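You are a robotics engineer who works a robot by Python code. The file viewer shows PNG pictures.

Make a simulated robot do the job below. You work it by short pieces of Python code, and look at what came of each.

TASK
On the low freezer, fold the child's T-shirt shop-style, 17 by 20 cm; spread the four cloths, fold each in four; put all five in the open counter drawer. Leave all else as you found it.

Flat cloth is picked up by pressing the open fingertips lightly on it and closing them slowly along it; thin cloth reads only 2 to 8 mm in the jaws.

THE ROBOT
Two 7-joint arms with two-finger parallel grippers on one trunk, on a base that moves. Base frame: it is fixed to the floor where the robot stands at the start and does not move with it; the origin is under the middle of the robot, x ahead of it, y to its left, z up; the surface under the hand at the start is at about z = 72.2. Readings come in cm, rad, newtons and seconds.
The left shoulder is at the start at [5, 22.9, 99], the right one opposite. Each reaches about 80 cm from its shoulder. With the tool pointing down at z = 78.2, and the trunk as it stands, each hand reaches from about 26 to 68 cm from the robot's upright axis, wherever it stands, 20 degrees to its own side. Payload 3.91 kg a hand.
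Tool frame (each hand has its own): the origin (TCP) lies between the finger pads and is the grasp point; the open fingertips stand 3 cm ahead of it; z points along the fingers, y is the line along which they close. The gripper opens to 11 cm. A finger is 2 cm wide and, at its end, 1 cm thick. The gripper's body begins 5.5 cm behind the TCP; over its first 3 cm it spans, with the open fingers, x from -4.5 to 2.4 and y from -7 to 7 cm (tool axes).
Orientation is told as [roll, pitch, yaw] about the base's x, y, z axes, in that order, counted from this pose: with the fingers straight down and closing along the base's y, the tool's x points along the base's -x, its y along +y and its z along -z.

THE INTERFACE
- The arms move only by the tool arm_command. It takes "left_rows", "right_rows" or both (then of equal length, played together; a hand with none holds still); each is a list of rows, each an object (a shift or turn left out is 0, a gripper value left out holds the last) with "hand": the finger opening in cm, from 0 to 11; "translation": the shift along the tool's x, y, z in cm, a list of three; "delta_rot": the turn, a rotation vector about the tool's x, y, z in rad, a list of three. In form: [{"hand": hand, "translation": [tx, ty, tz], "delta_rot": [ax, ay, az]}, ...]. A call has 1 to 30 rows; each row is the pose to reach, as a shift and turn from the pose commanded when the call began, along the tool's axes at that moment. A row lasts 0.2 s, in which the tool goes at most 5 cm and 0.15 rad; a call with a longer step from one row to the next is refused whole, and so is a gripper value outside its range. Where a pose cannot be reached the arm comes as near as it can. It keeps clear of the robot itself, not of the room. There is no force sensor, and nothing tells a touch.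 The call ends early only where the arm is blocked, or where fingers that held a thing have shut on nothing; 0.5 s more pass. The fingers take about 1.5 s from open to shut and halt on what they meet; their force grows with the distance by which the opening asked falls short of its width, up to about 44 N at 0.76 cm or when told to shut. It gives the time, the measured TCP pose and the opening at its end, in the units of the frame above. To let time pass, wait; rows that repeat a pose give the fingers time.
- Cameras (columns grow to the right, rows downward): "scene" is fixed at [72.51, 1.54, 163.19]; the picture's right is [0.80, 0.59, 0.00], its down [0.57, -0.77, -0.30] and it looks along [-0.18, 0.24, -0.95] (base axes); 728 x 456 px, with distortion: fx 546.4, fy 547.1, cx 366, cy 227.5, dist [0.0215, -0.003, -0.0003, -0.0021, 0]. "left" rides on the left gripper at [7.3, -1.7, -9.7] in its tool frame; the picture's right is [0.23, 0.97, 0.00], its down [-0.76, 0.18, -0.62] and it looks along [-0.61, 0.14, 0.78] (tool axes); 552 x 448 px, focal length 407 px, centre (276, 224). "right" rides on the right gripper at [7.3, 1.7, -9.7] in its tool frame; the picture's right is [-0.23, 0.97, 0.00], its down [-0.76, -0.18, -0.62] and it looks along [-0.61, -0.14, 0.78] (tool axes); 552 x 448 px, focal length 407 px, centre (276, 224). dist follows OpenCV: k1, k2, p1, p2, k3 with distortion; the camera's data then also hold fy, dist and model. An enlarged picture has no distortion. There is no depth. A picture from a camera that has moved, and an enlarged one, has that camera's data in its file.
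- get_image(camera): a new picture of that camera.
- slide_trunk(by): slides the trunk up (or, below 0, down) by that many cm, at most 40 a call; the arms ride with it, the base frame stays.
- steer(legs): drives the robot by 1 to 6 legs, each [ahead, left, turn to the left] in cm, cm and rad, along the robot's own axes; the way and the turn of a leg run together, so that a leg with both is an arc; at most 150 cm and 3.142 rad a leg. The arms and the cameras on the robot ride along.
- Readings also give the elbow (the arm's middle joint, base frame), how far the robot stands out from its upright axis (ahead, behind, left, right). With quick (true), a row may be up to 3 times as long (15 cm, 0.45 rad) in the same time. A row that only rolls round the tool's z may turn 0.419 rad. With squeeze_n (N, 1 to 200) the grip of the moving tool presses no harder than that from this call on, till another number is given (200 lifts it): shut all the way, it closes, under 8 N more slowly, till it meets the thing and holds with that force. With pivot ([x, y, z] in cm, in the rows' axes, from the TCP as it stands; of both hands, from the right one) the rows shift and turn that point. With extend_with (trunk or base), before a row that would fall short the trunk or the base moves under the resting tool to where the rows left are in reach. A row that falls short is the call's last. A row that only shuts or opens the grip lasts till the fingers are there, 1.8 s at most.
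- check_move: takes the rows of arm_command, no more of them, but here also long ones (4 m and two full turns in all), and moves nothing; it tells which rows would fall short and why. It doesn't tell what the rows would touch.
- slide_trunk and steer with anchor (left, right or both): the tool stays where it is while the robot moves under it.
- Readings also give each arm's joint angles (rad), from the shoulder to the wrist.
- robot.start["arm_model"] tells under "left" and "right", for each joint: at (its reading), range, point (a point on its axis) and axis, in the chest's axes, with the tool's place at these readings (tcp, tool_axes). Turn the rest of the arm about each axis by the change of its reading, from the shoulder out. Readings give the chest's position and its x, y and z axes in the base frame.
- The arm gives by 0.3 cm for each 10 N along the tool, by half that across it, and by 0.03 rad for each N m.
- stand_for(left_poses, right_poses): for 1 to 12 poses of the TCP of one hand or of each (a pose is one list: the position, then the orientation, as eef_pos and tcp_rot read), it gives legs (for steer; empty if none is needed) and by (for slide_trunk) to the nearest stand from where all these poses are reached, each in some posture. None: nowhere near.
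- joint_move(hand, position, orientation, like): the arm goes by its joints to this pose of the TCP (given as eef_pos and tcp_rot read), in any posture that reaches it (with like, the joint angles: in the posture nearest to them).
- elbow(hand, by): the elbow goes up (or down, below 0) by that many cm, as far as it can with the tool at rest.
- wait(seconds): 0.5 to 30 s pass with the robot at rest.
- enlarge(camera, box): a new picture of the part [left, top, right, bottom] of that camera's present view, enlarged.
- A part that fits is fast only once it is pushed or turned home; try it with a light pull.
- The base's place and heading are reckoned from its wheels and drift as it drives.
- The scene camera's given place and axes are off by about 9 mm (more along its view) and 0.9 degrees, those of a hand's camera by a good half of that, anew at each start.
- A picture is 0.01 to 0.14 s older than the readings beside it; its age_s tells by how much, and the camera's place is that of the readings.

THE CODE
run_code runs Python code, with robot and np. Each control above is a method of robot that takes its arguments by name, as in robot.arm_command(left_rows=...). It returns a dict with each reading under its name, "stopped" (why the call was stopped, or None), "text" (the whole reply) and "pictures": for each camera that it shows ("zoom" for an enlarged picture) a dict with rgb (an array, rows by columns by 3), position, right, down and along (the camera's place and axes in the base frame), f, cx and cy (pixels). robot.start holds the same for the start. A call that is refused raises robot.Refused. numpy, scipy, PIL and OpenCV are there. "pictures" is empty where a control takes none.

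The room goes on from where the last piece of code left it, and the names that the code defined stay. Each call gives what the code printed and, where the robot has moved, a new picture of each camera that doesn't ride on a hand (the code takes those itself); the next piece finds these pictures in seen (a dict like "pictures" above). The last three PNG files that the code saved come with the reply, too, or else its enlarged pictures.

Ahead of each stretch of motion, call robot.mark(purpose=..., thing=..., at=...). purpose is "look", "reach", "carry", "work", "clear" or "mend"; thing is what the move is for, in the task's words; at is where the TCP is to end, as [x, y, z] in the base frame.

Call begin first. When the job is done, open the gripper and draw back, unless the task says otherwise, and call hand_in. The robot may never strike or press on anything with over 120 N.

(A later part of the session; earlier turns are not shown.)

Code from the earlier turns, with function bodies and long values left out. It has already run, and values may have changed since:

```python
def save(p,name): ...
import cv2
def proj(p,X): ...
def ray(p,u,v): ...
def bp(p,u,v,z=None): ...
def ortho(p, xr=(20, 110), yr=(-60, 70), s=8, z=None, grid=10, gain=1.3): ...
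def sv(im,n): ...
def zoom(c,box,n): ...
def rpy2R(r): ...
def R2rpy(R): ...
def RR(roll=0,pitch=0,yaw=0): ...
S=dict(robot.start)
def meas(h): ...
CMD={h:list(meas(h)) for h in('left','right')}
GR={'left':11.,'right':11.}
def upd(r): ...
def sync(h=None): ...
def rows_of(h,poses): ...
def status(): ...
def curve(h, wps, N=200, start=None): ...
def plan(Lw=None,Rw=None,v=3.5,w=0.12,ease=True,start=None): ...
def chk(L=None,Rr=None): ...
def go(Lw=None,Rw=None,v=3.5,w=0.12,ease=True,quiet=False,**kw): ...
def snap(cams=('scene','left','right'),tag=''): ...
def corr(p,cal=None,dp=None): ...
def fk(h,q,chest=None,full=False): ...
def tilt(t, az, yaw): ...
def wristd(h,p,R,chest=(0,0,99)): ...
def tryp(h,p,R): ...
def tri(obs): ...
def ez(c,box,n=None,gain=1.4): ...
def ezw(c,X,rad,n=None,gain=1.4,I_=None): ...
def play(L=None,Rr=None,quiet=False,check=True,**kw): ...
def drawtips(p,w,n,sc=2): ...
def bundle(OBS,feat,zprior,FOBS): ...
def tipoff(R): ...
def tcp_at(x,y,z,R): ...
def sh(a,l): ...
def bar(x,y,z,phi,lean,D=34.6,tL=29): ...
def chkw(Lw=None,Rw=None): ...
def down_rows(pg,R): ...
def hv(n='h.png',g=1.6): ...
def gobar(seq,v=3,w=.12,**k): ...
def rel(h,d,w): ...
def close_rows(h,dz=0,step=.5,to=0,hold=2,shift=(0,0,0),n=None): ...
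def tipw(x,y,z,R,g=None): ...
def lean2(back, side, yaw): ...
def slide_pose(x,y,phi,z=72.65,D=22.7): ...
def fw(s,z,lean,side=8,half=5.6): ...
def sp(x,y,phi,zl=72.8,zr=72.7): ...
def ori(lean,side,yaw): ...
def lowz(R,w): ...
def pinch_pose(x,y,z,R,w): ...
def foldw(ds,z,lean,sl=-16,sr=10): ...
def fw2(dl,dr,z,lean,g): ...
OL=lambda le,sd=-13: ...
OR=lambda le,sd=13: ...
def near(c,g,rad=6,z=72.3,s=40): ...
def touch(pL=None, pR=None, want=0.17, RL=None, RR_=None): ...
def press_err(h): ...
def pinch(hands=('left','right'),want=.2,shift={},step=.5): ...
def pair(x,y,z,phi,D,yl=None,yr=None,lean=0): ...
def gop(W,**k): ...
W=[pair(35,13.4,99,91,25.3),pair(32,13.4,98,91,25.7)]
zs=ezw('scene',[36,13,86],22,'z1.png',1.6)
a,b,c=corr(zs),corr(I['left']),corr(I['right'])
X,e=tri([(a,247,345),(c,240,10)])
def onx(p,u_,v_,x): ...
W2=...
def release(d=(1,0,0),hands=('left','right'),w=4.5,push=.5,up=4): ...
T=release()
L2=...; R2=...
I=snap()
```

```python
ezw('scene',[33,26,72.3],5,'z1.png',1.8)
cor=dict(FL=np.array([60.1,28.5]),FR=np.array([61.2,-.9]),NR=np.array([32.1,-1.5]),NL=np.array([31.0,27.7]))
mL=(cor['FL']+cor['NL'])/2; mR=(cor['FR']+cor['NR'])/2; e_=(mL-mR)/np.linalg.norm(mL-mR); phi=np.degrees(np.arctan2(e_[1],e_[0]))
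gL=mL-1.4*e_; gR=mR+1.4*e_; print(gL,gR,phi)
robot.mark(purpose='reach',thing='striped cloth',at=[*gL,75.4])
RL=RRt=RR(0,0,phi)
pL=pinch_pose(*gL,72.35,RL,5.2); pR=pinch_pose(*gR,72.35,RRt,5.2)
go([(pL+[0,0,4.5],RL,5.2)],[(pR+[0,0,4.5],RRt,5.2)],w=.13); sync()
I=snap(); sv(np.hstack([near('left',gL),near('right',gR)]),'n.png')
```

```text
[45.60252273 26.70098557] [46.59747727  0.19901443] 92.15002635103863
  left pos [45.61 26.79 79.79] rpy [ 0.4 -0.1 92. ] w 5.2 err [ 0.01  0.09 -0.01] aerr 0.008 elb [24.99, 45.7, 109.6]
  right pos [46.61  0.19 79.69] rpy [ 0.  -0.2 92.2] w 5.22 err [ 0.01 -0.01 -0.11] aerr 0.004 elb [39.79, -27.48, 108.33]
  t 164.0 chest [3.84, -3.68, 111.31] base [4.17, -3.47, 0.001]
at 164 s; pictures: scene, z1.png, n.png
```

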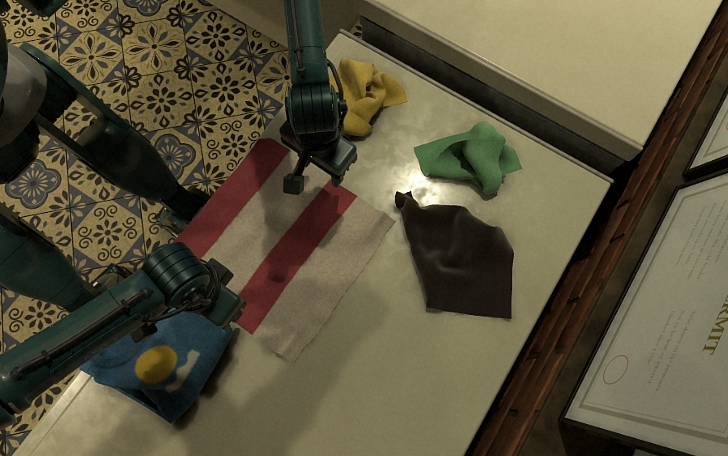

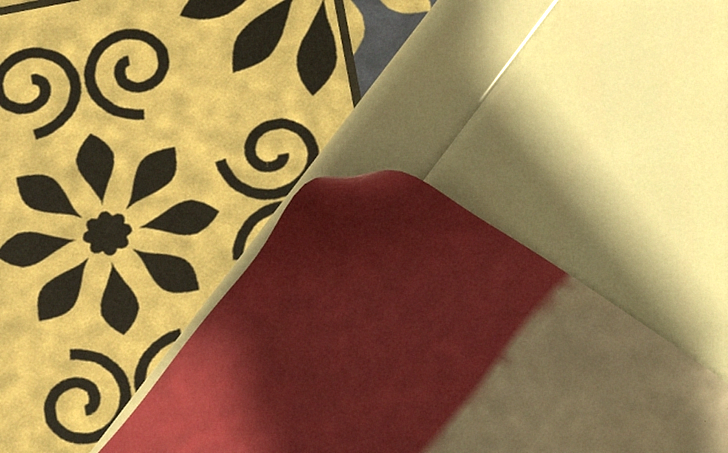

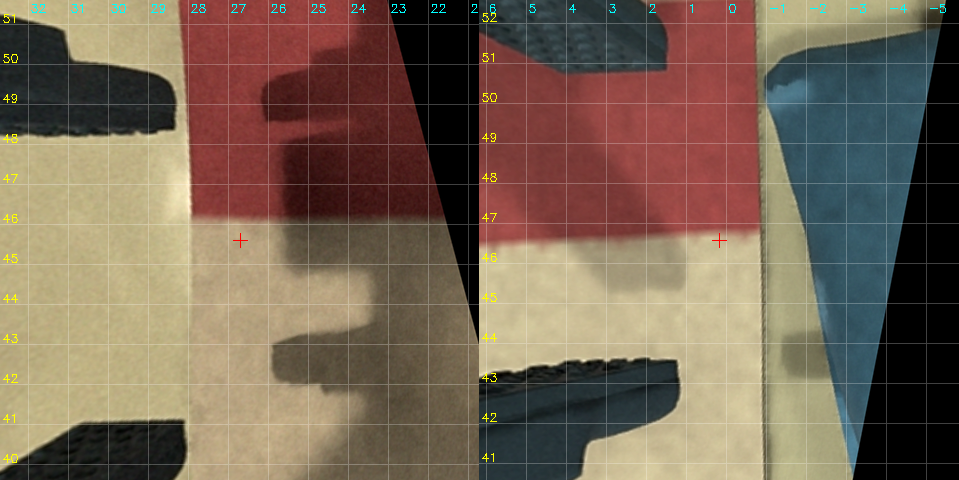

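```python
pL[:2]=[46.15,26.6]; pR[:2]=[46.75,.55]
def set_down(pL=None,pR=None,RL=None,RR_=None,w=None):
    Lw=[(pL+[0,0,.9],RL,w)] if pL is not None else None; Rw=[(pR+[0,0,.9],RR_,w)] if pR is not None else None
    L,Rr=plan(Lw,Rw,v=2.5)
    play(L+down_rows(pL,L[-1][1]) if L else None,Rr+down_rows(pR,Rr[-1][1]) if Rr else None,quiet=True)
def pinch(hands=('left','right'),want=.25,shift={},step=.55):
    n=max(int(np.ceil(GR[h]/step)) for h in hands); T={}
    for h in hands:
        e=press_err(h); dz=float(np.clip(e-want,-.3,.3)); print(h,'press %.2f'%e,'dz %.2f'%dz,'z',meas(h)[0][2])
        T[h]=close_rows(h,dz=dz,n=n,shift=shift.get(h,(0,0,0)),hold=1)
        if dz<-.08: T[h]=[rel(h,[0,0,dz],None)]+T[h]
    m=max(len(t) for t in T.values())
    for h in T: T[h]=[(T[h][0][0],T[h][0][1],None)]*(m-len(T[h]))+T[h]
    play(T.get('left'),T.get('right'))
    return all(S[h+'_gripper_width']>.08 for h in hands)
set_down(pL,pR)
ok=pinch(); print(ok)
I=snap(); hv('h0.png')
if ok:
    robot.mark(purpose='work',thing='striped cloth',at=[62,3,76])
    gop([pair(46.5,13.6,79,91,26.05),pair(47,13.6,87.5,88,26.05)],v=2.5)
    I=snap(); hv(); zs=ezw('scene',[46,13,80],20,'z1.png',1.6)
```

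```text
left press 0.27 dz 0.02 z 75.57
right press 0.21 dz -0.04 z 75.51
  left pos [46.2  26.5  75.55] rpy [ 0.3 -0.4 92.2] w 0.23 err [ 0.05 -0.1   0.23] aerr 0.006 elb [26.42, 44.61, 107.81]
  right pos [46.76  0.58 75.51] rpy [-0.1 -0.3 92.2] w 0.22 err [0.01 0.03 0.25] aerr 0.001 elb [39.39, -26.5, 105.59]
  t 169.5 chest [3.78, -3.72, 111.29] base [4.17, -3.47, 0.001]
True
  left pos [47.47 26.56 90.56] rpy [ 0.1 -0.2 88. ] w 0.23 err [ 0.02 -0.06  0.11] aerr 0.004 elb [24.71, 45.9, 112.69]
  right pos [46.6   0.58 90.54] rpy [ 0.   0.  88.4] w 0.22 err [ 0.05 -0.    0.09] aerr 0.006 elb [39.71, -28.31, 114.0]
  t 171.6 chest [3.85, -3.72, 111.03] base [4.17, -3.47, 0.001]
at 172 s; pictures: scene, h0.png, h.png, z1.png
```

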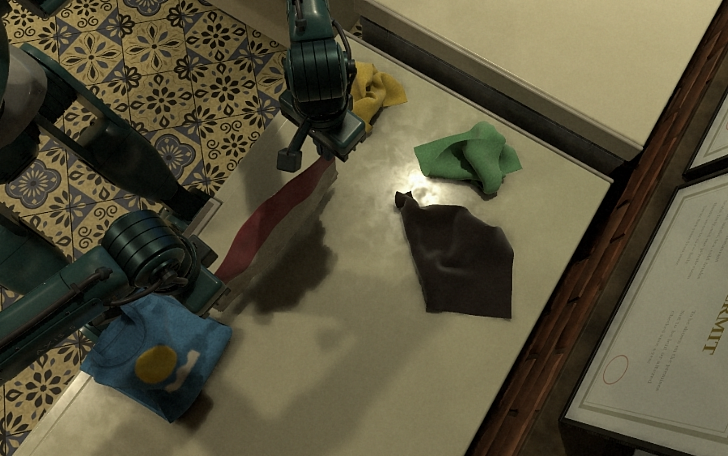

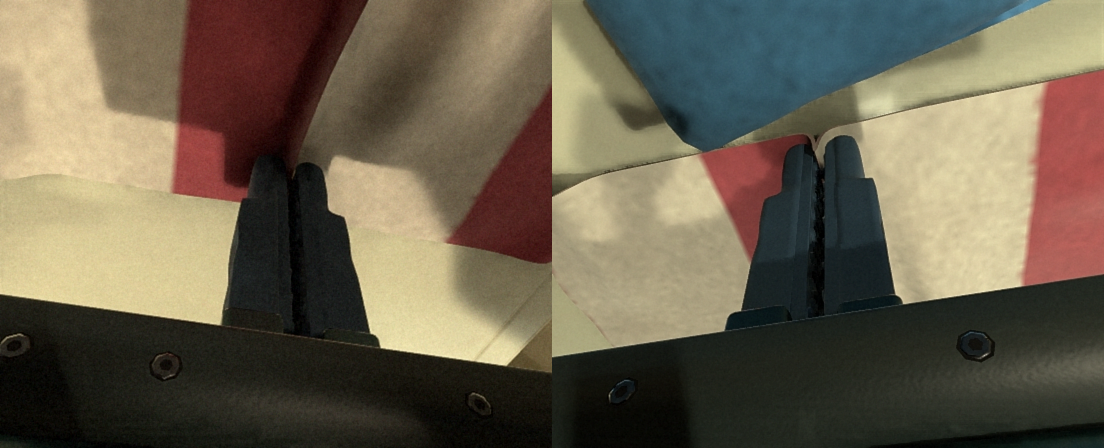

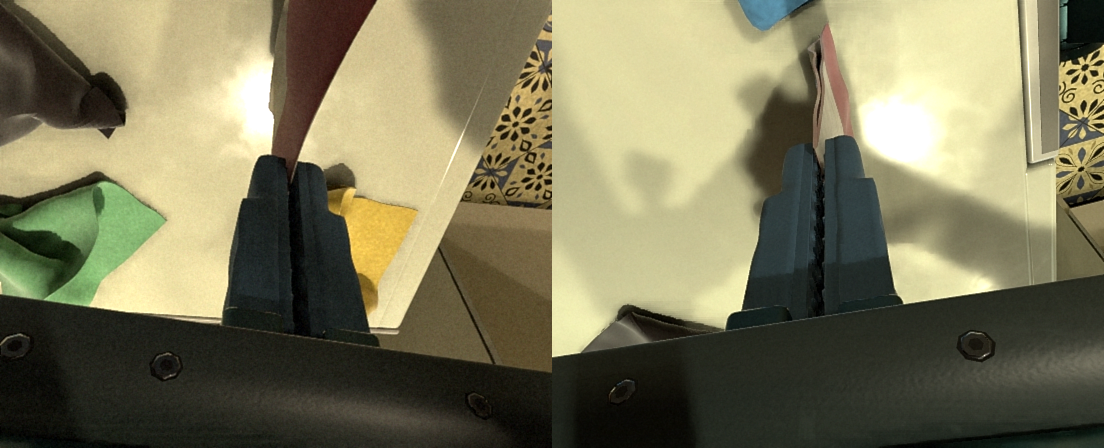

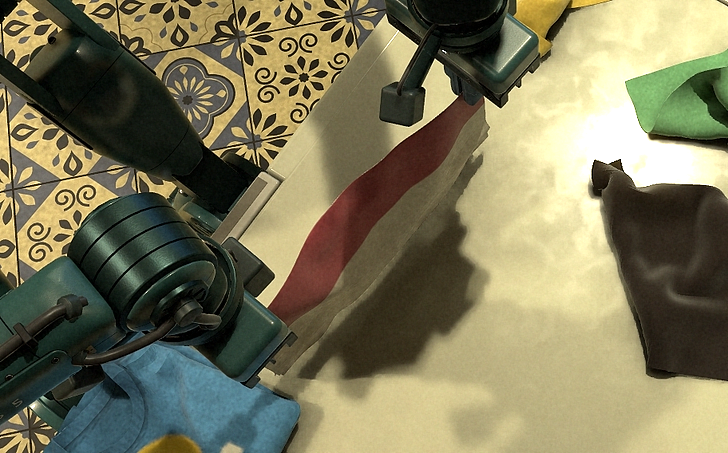

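```python
W=[pair(48,11,89.5,62,26.2),pair(49.3,5,89.5,28,26.2),pair(49.5,1.2,87,4,26.2),pair(49.4,2,84,3,26.2),pair(49.1,8,77.8,3,26.2),pair(48.9,12,74.2,3,26.2),pair(48.8,14,73.1,3,26.2)]
print(chkw([w[0] for w in W],[w[1] for w in W]))
gop(W,v=2.4,w=.12)
I=snap(); hv('h0.png')
robot.mark(purpose='clear',thing='striped cloth',at=[52,20,86])
T=release(d=(-.05,1,0),w=4.5,push=.2)
L2,R2=plan([((58,22,85),RR(0,0,-25),5.2),((50,24,88),RR(0,0,-80),5.2)],[((37,10,85),RR(0,0,25),5.2),((46,-4,88),RR(0,0,80),5.2)],start={h:T[h][-1] for h in T},w=.13)
print(chk(T['left']+L2,T['right']+R2))
```

```text
every row is in reach
  left pos [61.91 14.63 76.15] rpy [-0.1 -0.2  2.9] w 0.23 err [ 0.03 -0.06  0.1 ] aerr 0.004 elb [37.6, 29.31, 105.3]
  right pos [35.7  13.36 76.16] rpy [-0.2 -0.2  3.2] w 0.22 err [-0.02  0.05  0.11] aerr 0.006 elb [37.0, -14.69, 105.59]
  t 177.3 chest [3.84, -3.71, 111.03] base [4.17, -3.47, 0.001]
every row is in reach
at 177 s; pictures: scene, h0.png
```

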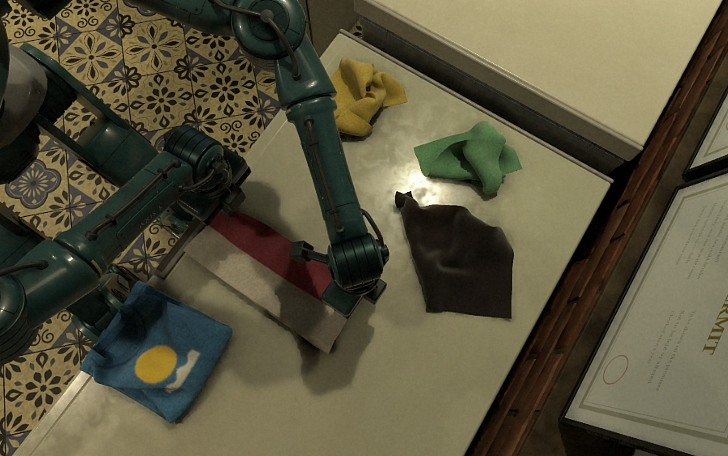

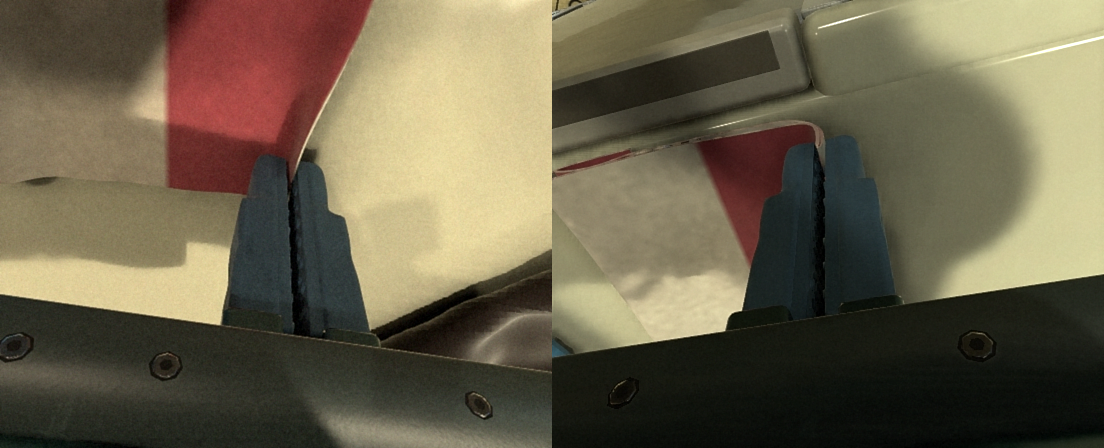

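```python
play(T['left']+L2,T['right']+R2)
I=snap(); hv(); zs=ezw('scene',[49,9,72.5],17); sv(ortho(corr(zs),(30,68),(-5,23),s=22,z=72.5,grid=5),'o_s.png')
```

```text
left pos [50.02 24.05 88.01] rpy [ -0.1  -0.3 -80.2] w 5.09 err [0.02 0.05 0.01] aerr 0.006 elb [27.8, 43.8, 111.69]
  right pos [46.03 -4.06 88.14] rpy [-0.   0.1 80.2] w 5.08 err [ 0.03 -0.06  0.14] aerr 0.004 elb [39.2, -32.89, 111.89]
  t 181.6 chest [3.85, -3.7, 110.99] base [4.17, -3.47, 0.001]
at 182 s; pictures: scene, h.png, o_s.png
```

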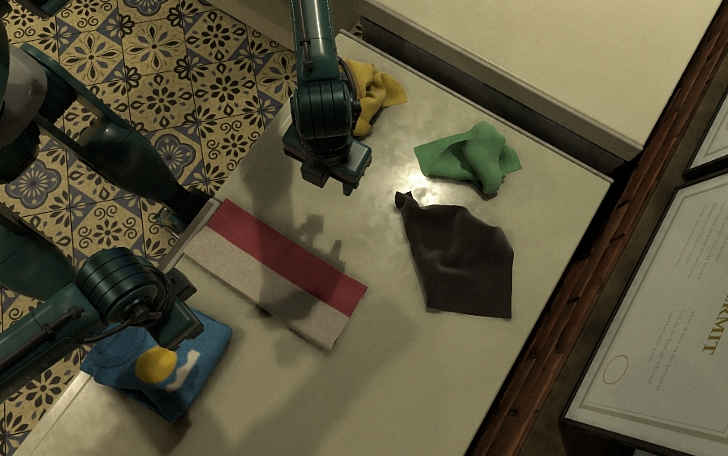

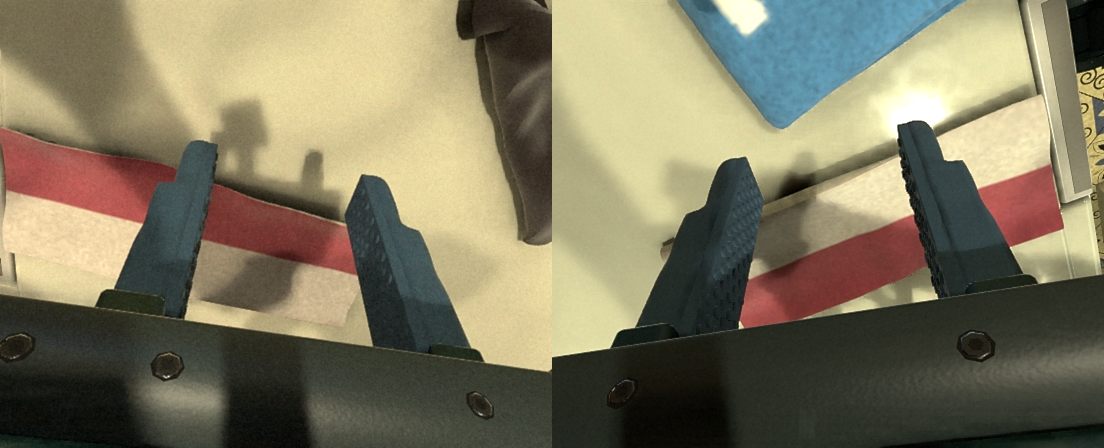

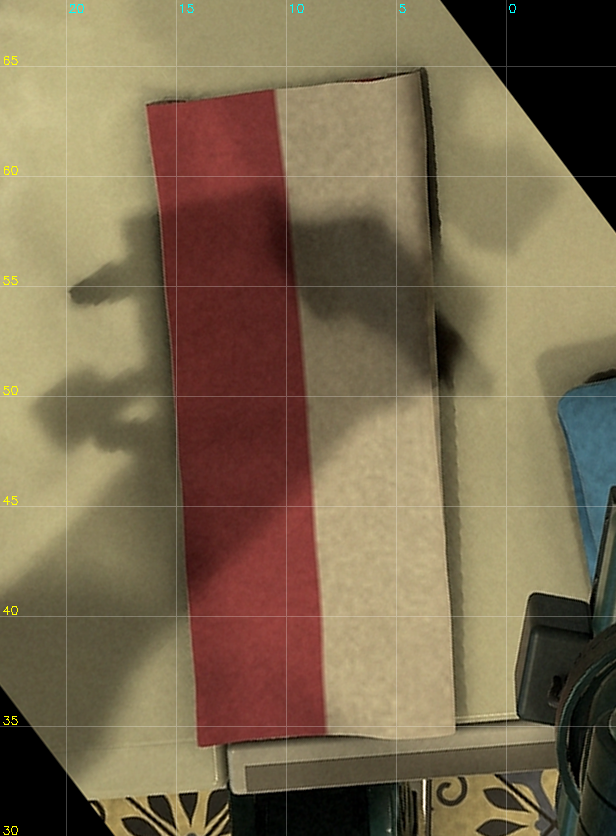

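```python
ez('right',[90,150,300,300],'z1.png',1.7); ez('right',[400,70,530,250],'z2.png',1.5); ezw('scene',[63,7,72.5],6,'z3.png',1.6)
```

```text
at 182 s; pictures: z1.png, z2.png, z3.png
```

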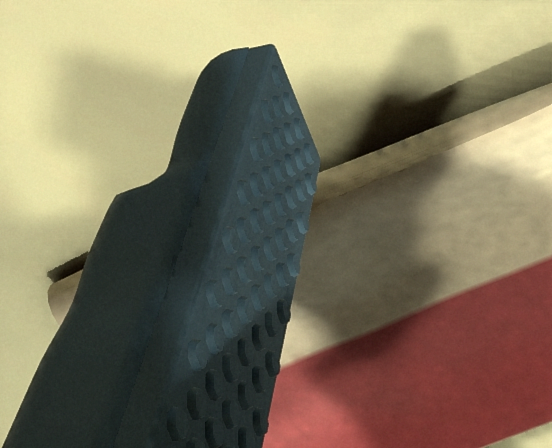

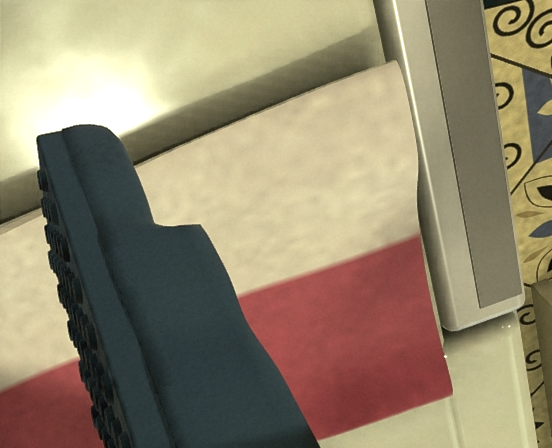

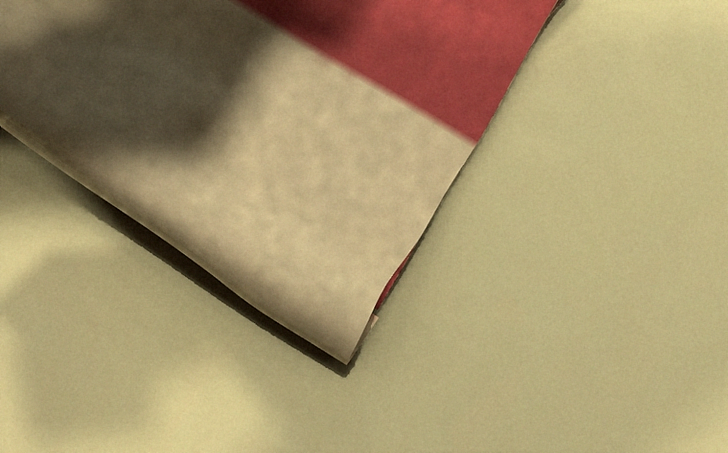

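```python
robot.mark(purpose='mend',thing='striped cloth',at=[62,12.9,75.4])
RL=RRt=RR(0,0,4.5)
gL=np.array([62.1,12.9]); gR=np.array([35.6,11.2])
pL=pinch_pose(*gL,72.42,RL,4.6); pR=pinch_pose(*gR,72.42,RRt,4.6)
go([((57,19,85),RR(0,0,-35),4.6),(pL+[0,0,4],RL,4.6)],[((38,5,85),RR(0,0,35),4.6),(pR+[0,0,4],RRt,4.6)],w=.13); sync()
I=snap(); sv(np.hstack([near('left',gL,z=72.5),near('right',gR,z=72.5)]),'n.png')
```

```text
left pos [62.13 12.83 79.41] rpy [0.1 0.2 4.6] w 4.5 err [ 0.03 -0.07  0.04] aerr 0.004 elb [38.09, 28.8, 106.4]
  right pos [35.61 11.22 79.43] rpy [-0.4  0.2  4.5] w 4.79 err [0.01 0.02 0.06] aerr 0.008 elb [38.21, -17.62, 106.18]
  t 184.7 chest [3.84, -3.69, 110.84] base [4.17, -3.47, 0.001]
Traceback (most recent call last):
  File "code72", line 7, in <module>
    I=snap(); sv(np.hstack([near('left',gL,z=72.5),near('right',gR,z=72.5)]),'n.png')
                 ~~~~~~~~~^^^^^^^^^^^^^^^^^^^^^^^^^^^^^^^^^^^^^^^^^^^^^^^^^^
ValueError: all the input array dimensions except for the concatenation axis must match exactly, but along dimension 0, the array at index 0 has size 479 and the array at index 1 has size 480
at 185 s; pictures: scene
```

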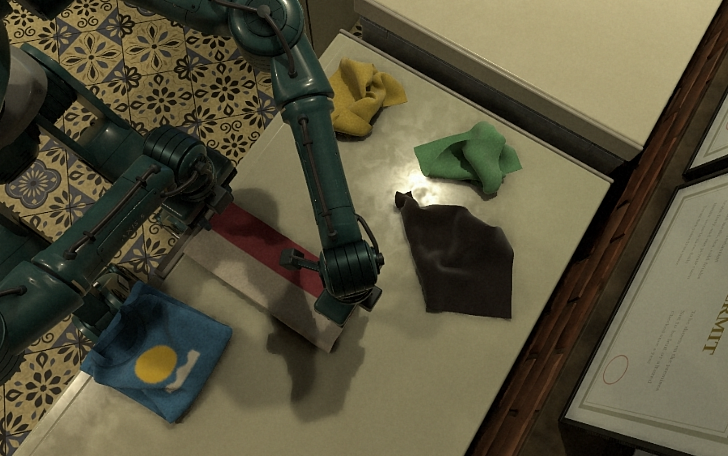

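```python
def near(c,g,rad=6,z=72.3,s=40):
    im=ortho(corr(I[c]),(g[0]-rad,g[0]+rad+1e-6),(g[1]-rad,g[1]+rad+1e-6),s=s,z=z,grid=1,gain=1.5); cv2.drawMarker(im,(int(rad*s),int(rad*s)),(255,0,0),0,14,1); return im
sv(np.hstack([near('left',gL,z=72.6),near('right',gR,z=72.6)]),'n.png')
```

```text
at 185 s; pictures: n.png
```

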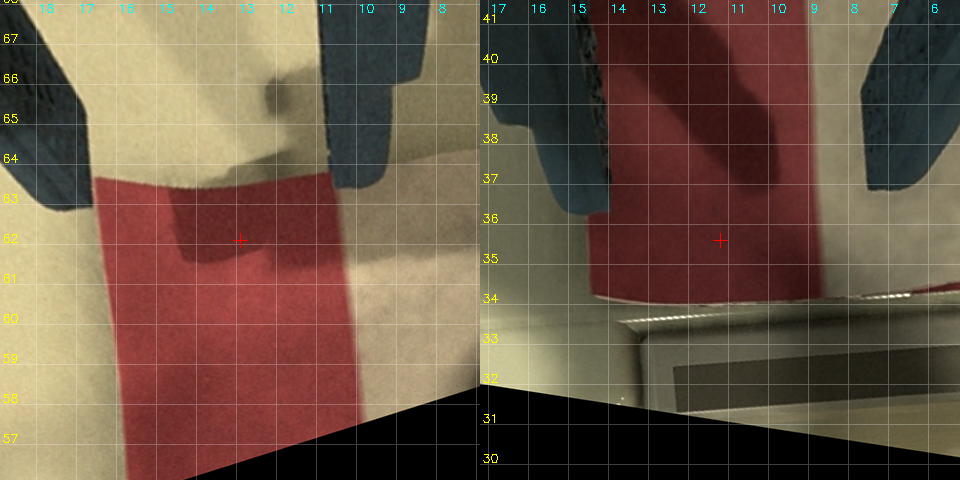

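```python
pL[:2]=[62.05,13.0]; pR[:2]=[35.5,11.15]
set_down(pL,pR,w=4.6)
ok=pinch(); print(ok)
if ok:
    gop([pair(48.9,9.5,78.5,4,26.6),pair(49.3,3.5,85,3.5,26.7),pair(49.4,2.2,85.5,3.5,26.7)],v=2)
    r=robot.wait(seconds=.8); upd(r)
I=snap(); hv(); zs=ezw('scene',[49,3,78],18,'z1.png',1.6)
```

```text
left press 0.32 dz 0.07 z 75.69
right press 0.26 dz 0.01 z 75.63
  left pos [62.12 13.02 75.72] rpy [-0.  -0.2  4.4] w 0.29 err [0.07 0.02 0.28] aerr 0.007 elb [37.91, 28.0, 104.41]
  right pos [35.49 11.2  75.7 ] rpy [-0.2 -0.4  4.7] w 0.77 err [-0.01  0.05  0.32] aerr 0.011 elb [37.7, -17.11, 104.5]
  t 194.9 chest [3.8, -3.69, 110.97] base [4.17, -3.47, 0.001]
True
  left pos [62.65  3.06 88.52] rpy [-0.1 -0.1  3.4] w 0.29 err [-0.08  0.05  0.07] aerr 0.002 elb [39.81, 22.3, 110.9]
  right pos [36.07  1.28 88.46] rpy [ 0.4 -0.3  3.4] w 0.5 err [-0.   -0.11  0.01] aerr 0.009 elb [39.8, -28.29, 112.29]
  t 197.4 chest [3.84, -3.7, 111.05] base [4.17, -3.47, 0.001]
at 199 s; pictures: scene, h.png, z1.png
```

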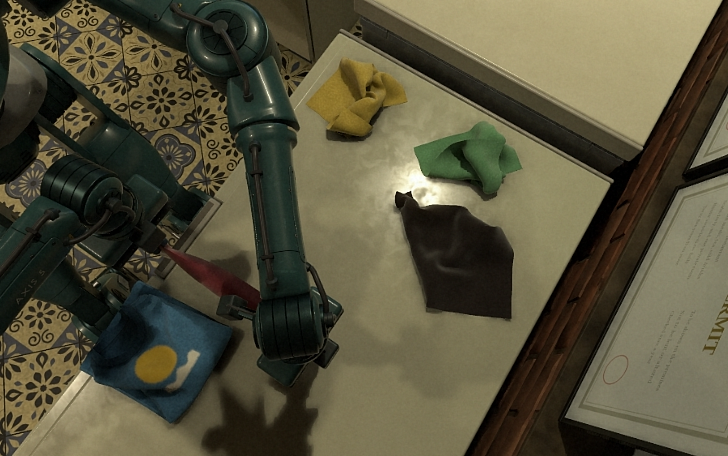

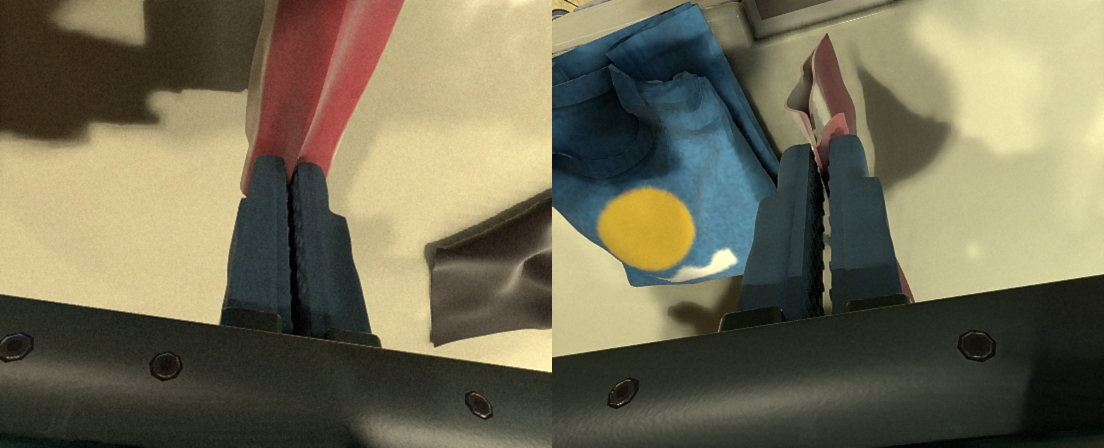

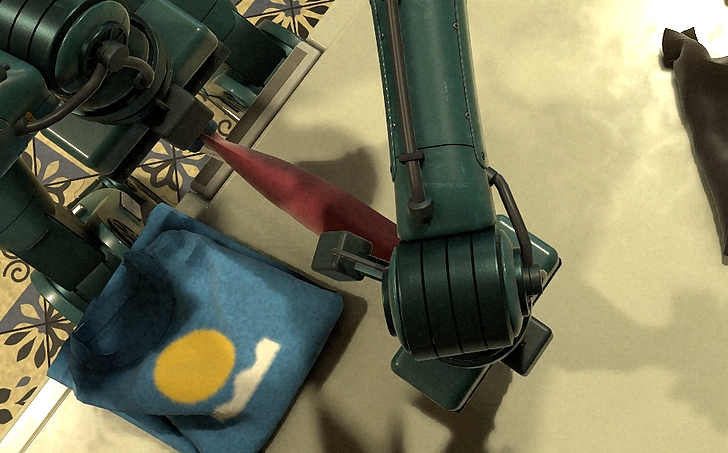

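```python
zr=ez('right',[190,10,350,180],'z1.png',1.7); ez('left',[200,0,420,200],'z2.png',1.5)
b=corr(I['right'])
for uv in[(275,35),(256,62),(235,105)]:
    print([np.round(onx(b,*uv,x),1) for x in(34,34.6,35.2)])
```

```text
[array([34. ,  1.8, 77.1]), array([34.6,  1.7, 74.7]), array([35.2,  1.6, 72.3])]
[array([34. ,  1. , 80.7]), array([34.6,  0.8, 78.7]), array([35.2,  0.6, 76.7])]
[array([34. ,  0.4, 84.8]), array([34.6,  0.1, 83.3]), array([35.2, -0.1, 81.8])]
at 200 s; pictures: z1.png, z2.png
```

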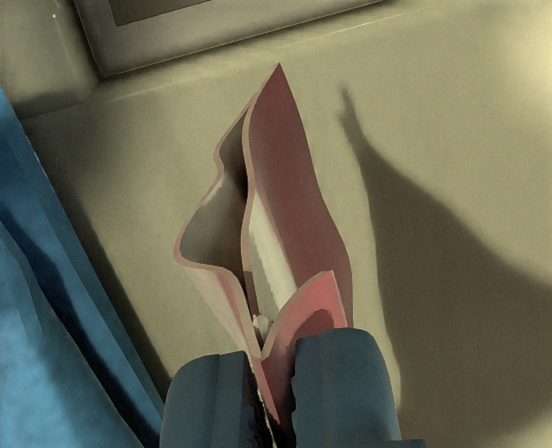

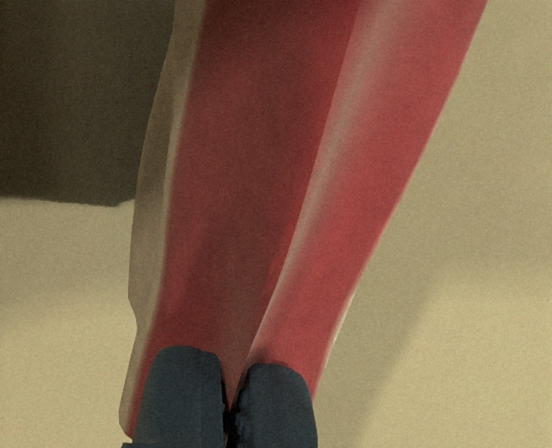

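```python
gop([pair(49.3,4.3,84.2,3.5,26.7),pair(49.2,7,81.3,3.5,26.7),pair(49,11,77.2,3.5,26.7),pair(48.9,13.7,74.2,3.5,26.7),pair(48.8,15.2,73.2,3.5,26.7)],v=2)
robot.mark(purpose='clear',thing='striped cloth',at=[52,22,86])
T=release(d=(-.05,1,0),w=4.6,push=.3)
L2,R2=plan([((58,23,85),RR(0,0,-25),5.2),((50,25,88),RR(0,0,-80),5.2)],[((37,11,85),RR(0,0,25),5.2),((46,-1,88),RR(0,0,80),5.2)],start={h:T[h][-1] for h in T},w=.13)
play(T['left']+L2,T['right']+R2)
I=snap(); hv(); zs=ezw('scene',[49,11,72.5],17); sv(ortho(corr(zs),(30,68),(-3,25),s=22,z=72.5,grid=5),'o_s.png')
```

```text
left pos [62.11 16.03 76.2 ] rpy [-0.1 -0.1  3.4] w 0.29 err [-0.02  0.02  0.05] aerr 0.002 elb [37.4, 29.99, 105.12]
  right pos [35.47 14.35 76.24] rpy [ 0.3 -0.3  3.4] w 0.58 err [-0.   -0.04  0.09] aerr 0.007 elb [36.6, -14.39, 104.2]
  t 202.2 chest [3.84, -3.72, 111.05] base [4.17, -3.47, 0.001]
  left pos [49.96 25.12 87.97] rpy [  0.2  -0.3 -80.2] w 5.2 err [-0.04  0.12 -0.03] aerr 0.007 elb [27.09, 44.28, 111.6]
  right pos [45.99 -1.07 87.96] rpy [-0.2 -0.2 80.1] w 5.17 err [-0.01 -0.07 -0.04] aerr 0.005 elb [39.7, -30.39, 109.81]
  t 206.4 chest [3.85, -3.7, 111.08] base [4.17, -3.47, 0.001]
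at 206 s; pictures: scene, h.png, o_s.png
```

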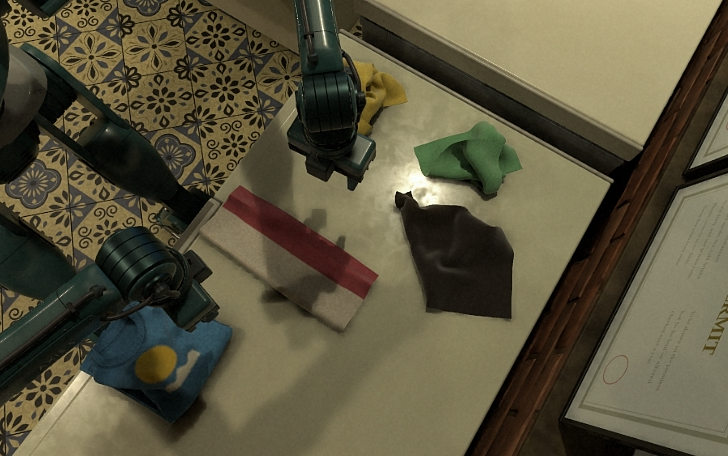

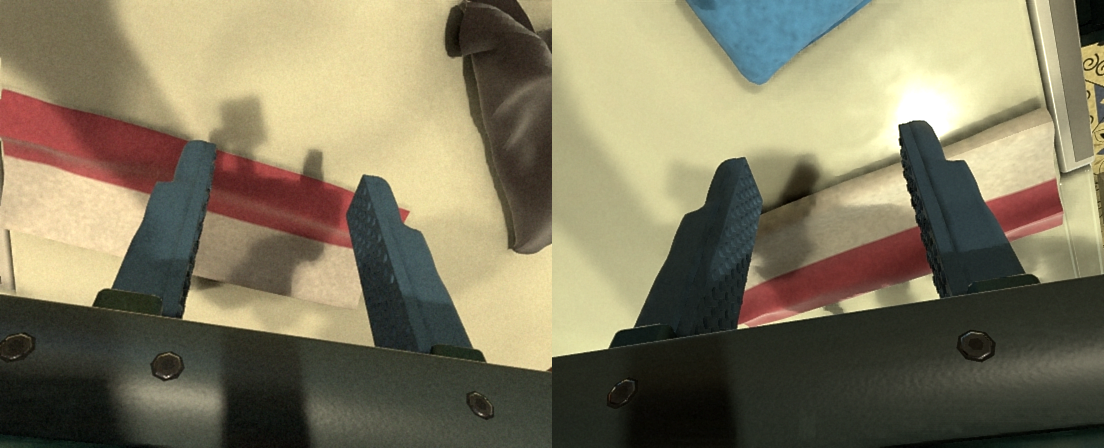

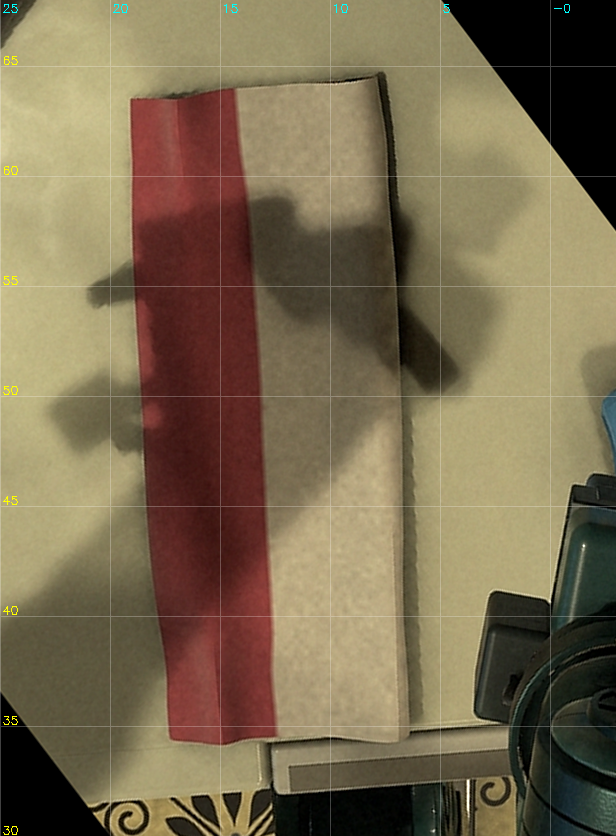

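```python
ez('right',[440,90,530,190],'z1.png',1.4); ez('left',[300,190,420,320],'z2.png',1.5); ezw('scene',[63,11,72.5],7,'z3.png',1.6)
```

```text
at 206 s; pictures: z1.png, z2.png, z3.png
```

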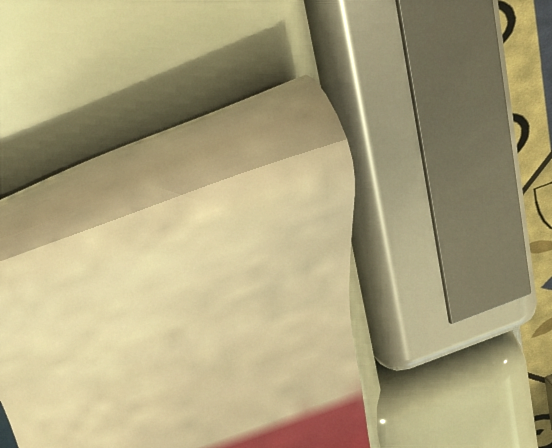

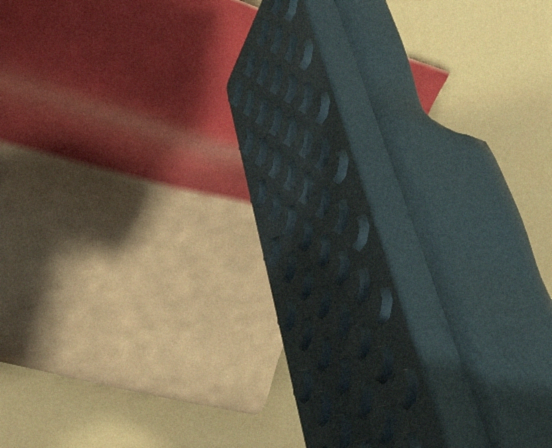

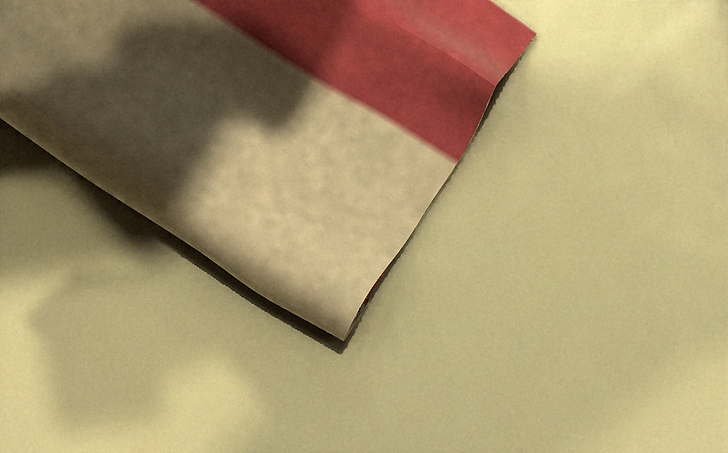

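```python
robot.mark(purpose='mend',thing='striped cloth',at=[48.8,15.8,75.4])
R1=RR(0,0,-86.5); p1=pinch_pose(48.8,15.8,72.45,R1,10.5)
def sl(x,y,yaw,z=None): return (np.array([x,y,p1[2] if z is None else z]),RR(0,0,yaw))
print(chkw([sl(48.8,15.8,-86.5),sl(48.8,17,-130),sl(47,17,-175.7),sl(37.3,16.3,-175.7),sl(46,17,-175.7)]))
L,Rr=plan([(p1+[0,0,4],R1,10.5),(p1+[0,0,.9],R1,10.5)],[((44,-6,90),RR(0,0,70)),((43,-8,90.5),RR(0,0,65))],v=2.5)
play(L+down_rows(p1,R1),Rr+[Rr[-1]]*2)
go([sl(48.9,17,-130),sl(47,17,-175.7),sl(42,16.6,-175.7)],v=1.6,w=.1)
I=snap(); hv(); zs=ezw('scene',[38,16,72.5],18,'z1.png',1.6)
```

```text
every row is in reach
  left pos [48.83 15.85 75.59] rpy [  0.4  -0.4 -86.5] w 10.48 err [0.03 0.05 0.19] aerr 0.010 elb [32.69, 38.5, 106.3]
  right pos [42.89 -8.05 90.49] rpy [-0.1 -0.3 65. ] w 5.17 err [-0.11 -0.05 -0.01] aerr 0.006 elb [37.79, -37.71, 111.21]
  t 208.7 chest [3.79, -3.72, 111.01] base [4.16, -3.47, 0.001]
  left pos [42.11 16.63 75.58] rpy [   0.1    0.6 -175.5] w 10.48 err [0.11 0.03 0.18] aerr 0.011 elb [30.5, 41.18, 107.61]
  right pos [42.93 -8.04 90.47] rpy [ 0.  -0.3 65. ] w 5.17 err [-0.07 -0.04 -0.03] aerr 0.005 elb [37.79, -37.71, 111.21]
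  t 213.2 chest [3.83, -3.72, 111.04] base [4.17, -3.47, 0.001]
at 213 s; pictures: scene, h.png, z1.png
```

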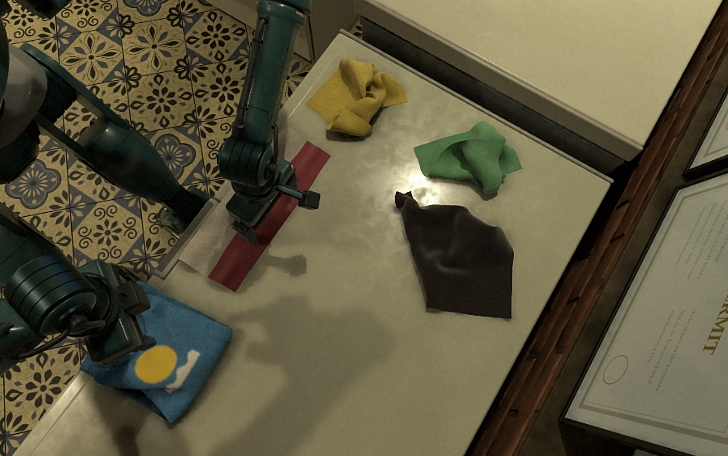

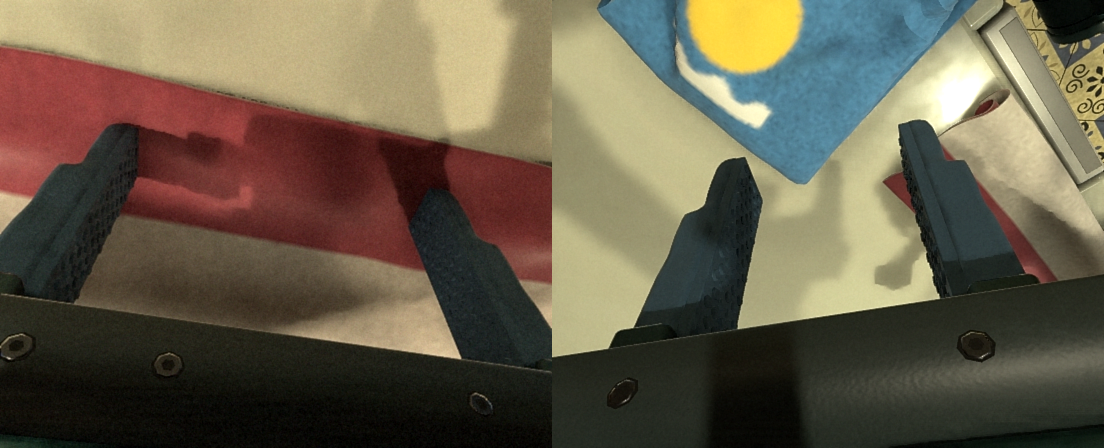

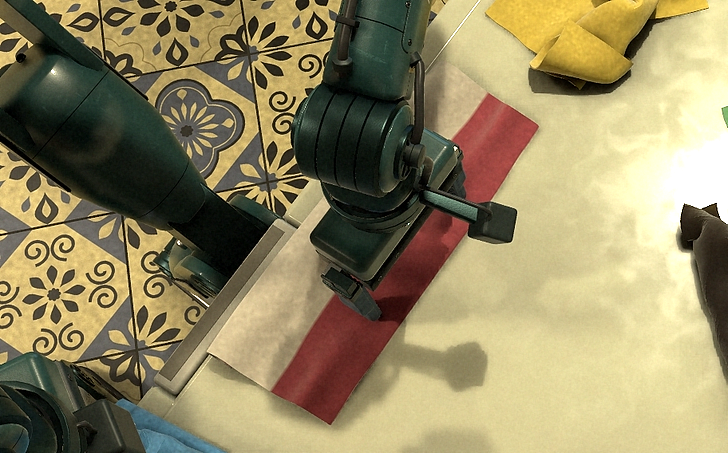

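```python
ez('right',[380,60,480,160],'z1.png',1.5)
go([sl(37.2,16.3,-175.7)],v=1.2)
I=snap(); ez('right',[400,20,552,190],'z2.png',1.5); zs=ezw('scene',[35,16,72.5],18,'z3.png',1.6)
```

```text
left pos [37.37 16.33 75.53] rpy [   0.1    0.7 -175.5] w 10.48 err [0.17 0.03 0.13] aerr 0.013 elb [29.31, 42.3, 107.5]
  right pos [42.94 -8.04 90.48] rpy [ 0.  -0.3 65. ] w 5.17 err [-0.06 -0.04 -0.02] aerr 0.005 elb [37.79, -37.71, 111.21]
  t 214.7 chest [3.83, -3.73, 111.02] base [4.17, -3.47, 0.001]
at 215 s; pictures: scene, z1.png, z2.png, z3.png
```

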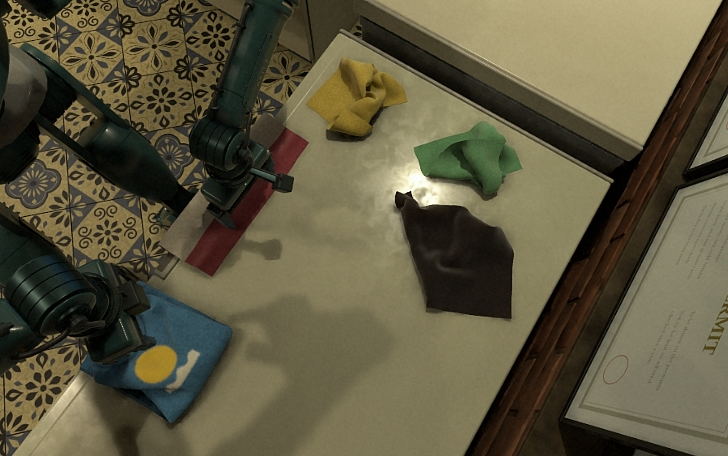

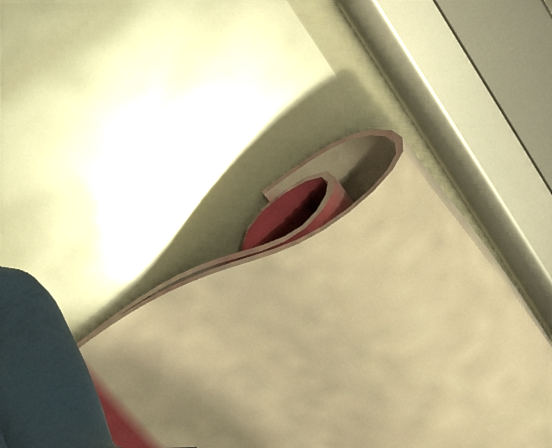

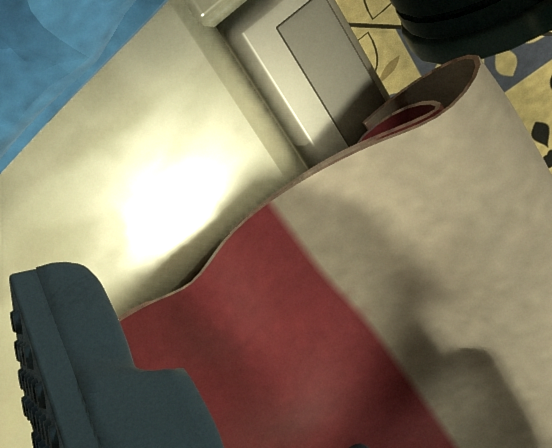

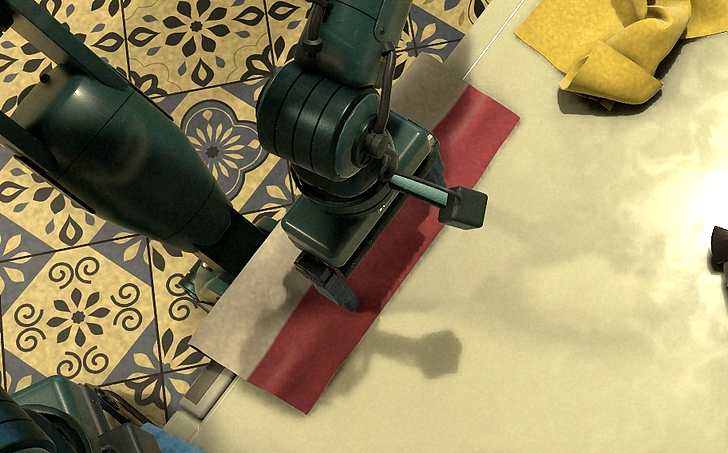

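```python
go([sl(35.2,16.3,-175.7)],v=1.)
I=snap(); ez('right',[400,20,552,190],'z2.png',1.5); zs=ezw('scene',[35,16,72.5],18,'z3.png',1.6)
```

```text
left pos [35.36 16.31 75.51] rpy [   0.1    0.7 -175.5] w 10.48 err [0.16 0.01 0.11] aerr 0.013 elb [28.71, 42.78, 107.31]
  right pos [42.93 -8.04 90.47] rpy [ 0.  -0.3 65. ] w 5.17 err [-0.07 -0.04 -0.03] aerr 0.005 elb [37.79, -37.71, 111.21]
  t 215.6 chest [3.83, -3.73, 111.02] base [4.17, -3.47, 0.001]
at 217 s; pictures: scene, z2.png, z3.png
```

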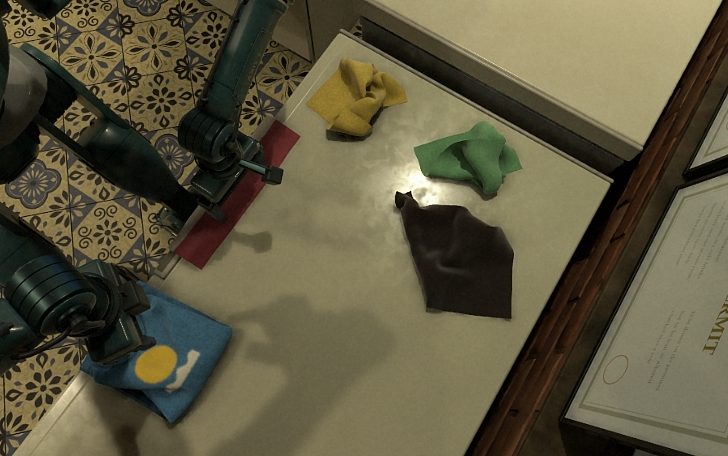

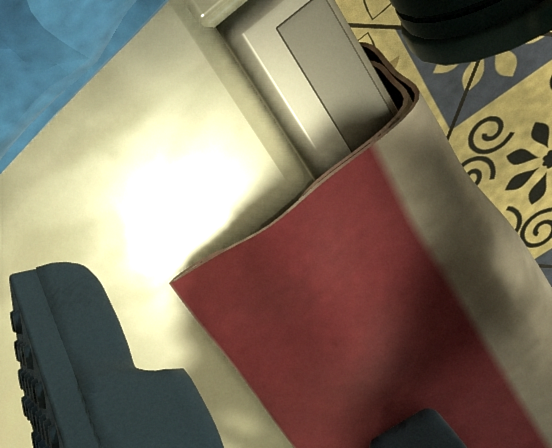

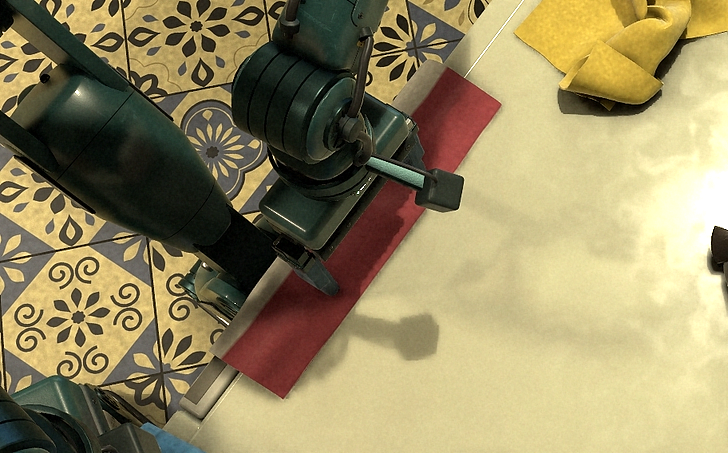

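```python
z=p1[2]-.08
go([sl(35.5,16.3,-175.7,z),sl(47.8,16.0,-176.5,z)],v=1.3)
p=CMD['left'][0]
go([(p+[0,0,3],None),((48,24,88),RR(0,0,-176.5),5.2)],v=3)
I=snap(); hv(); zs=ezw('scene',[43,16,72.5],18); sv(ortho(corr(zs),(28,56),(-3,35),s=22,z=72.5,grid=5),'o_s.png'); ez('right',[330,60,520,230],'z2.png',1.5)
```

```text
left pos [47.83 16.02 75.6 ] rpy [   0.1    0.  -176.4] w 10.48 err [0.03 0.02 0.28] aerr 0.003 elb [32.92, 38.61, 107.61]
  right pos [42.9  -8.04 90.49] rpy [-0.1 -0.3 65. ] w 5.17 err [-0.1  -0.04 -0.01] aerr 0.005 elb [37.79, -37.71, 111.21]
  t 220.6 chest [3.8, -3.73, 111.04] base [4.17, -3.47, 0.001]
  left pos [47.99 24.12 87.97] rpy [   0.2    0.4 -176.4] w 5.24 err [-0.01  0.12 -0.03] aerr 0.008 elb [26.59, 44.59, 112.8]
  right pos [42.97 -8.09 90.44] rpy [ 0.  -0.3 65. ] w 5.17 err [-0.03 -0.09 -0.06] aerr 0.005 elb [37.79, -37.71, 111.21]
  t 222.5 chest [3.85, -3.68, 111.28] base [4.17, -3.47, 0.001]
at 222 s; pictures: scene, h.png, o_s.png, z2.png
```

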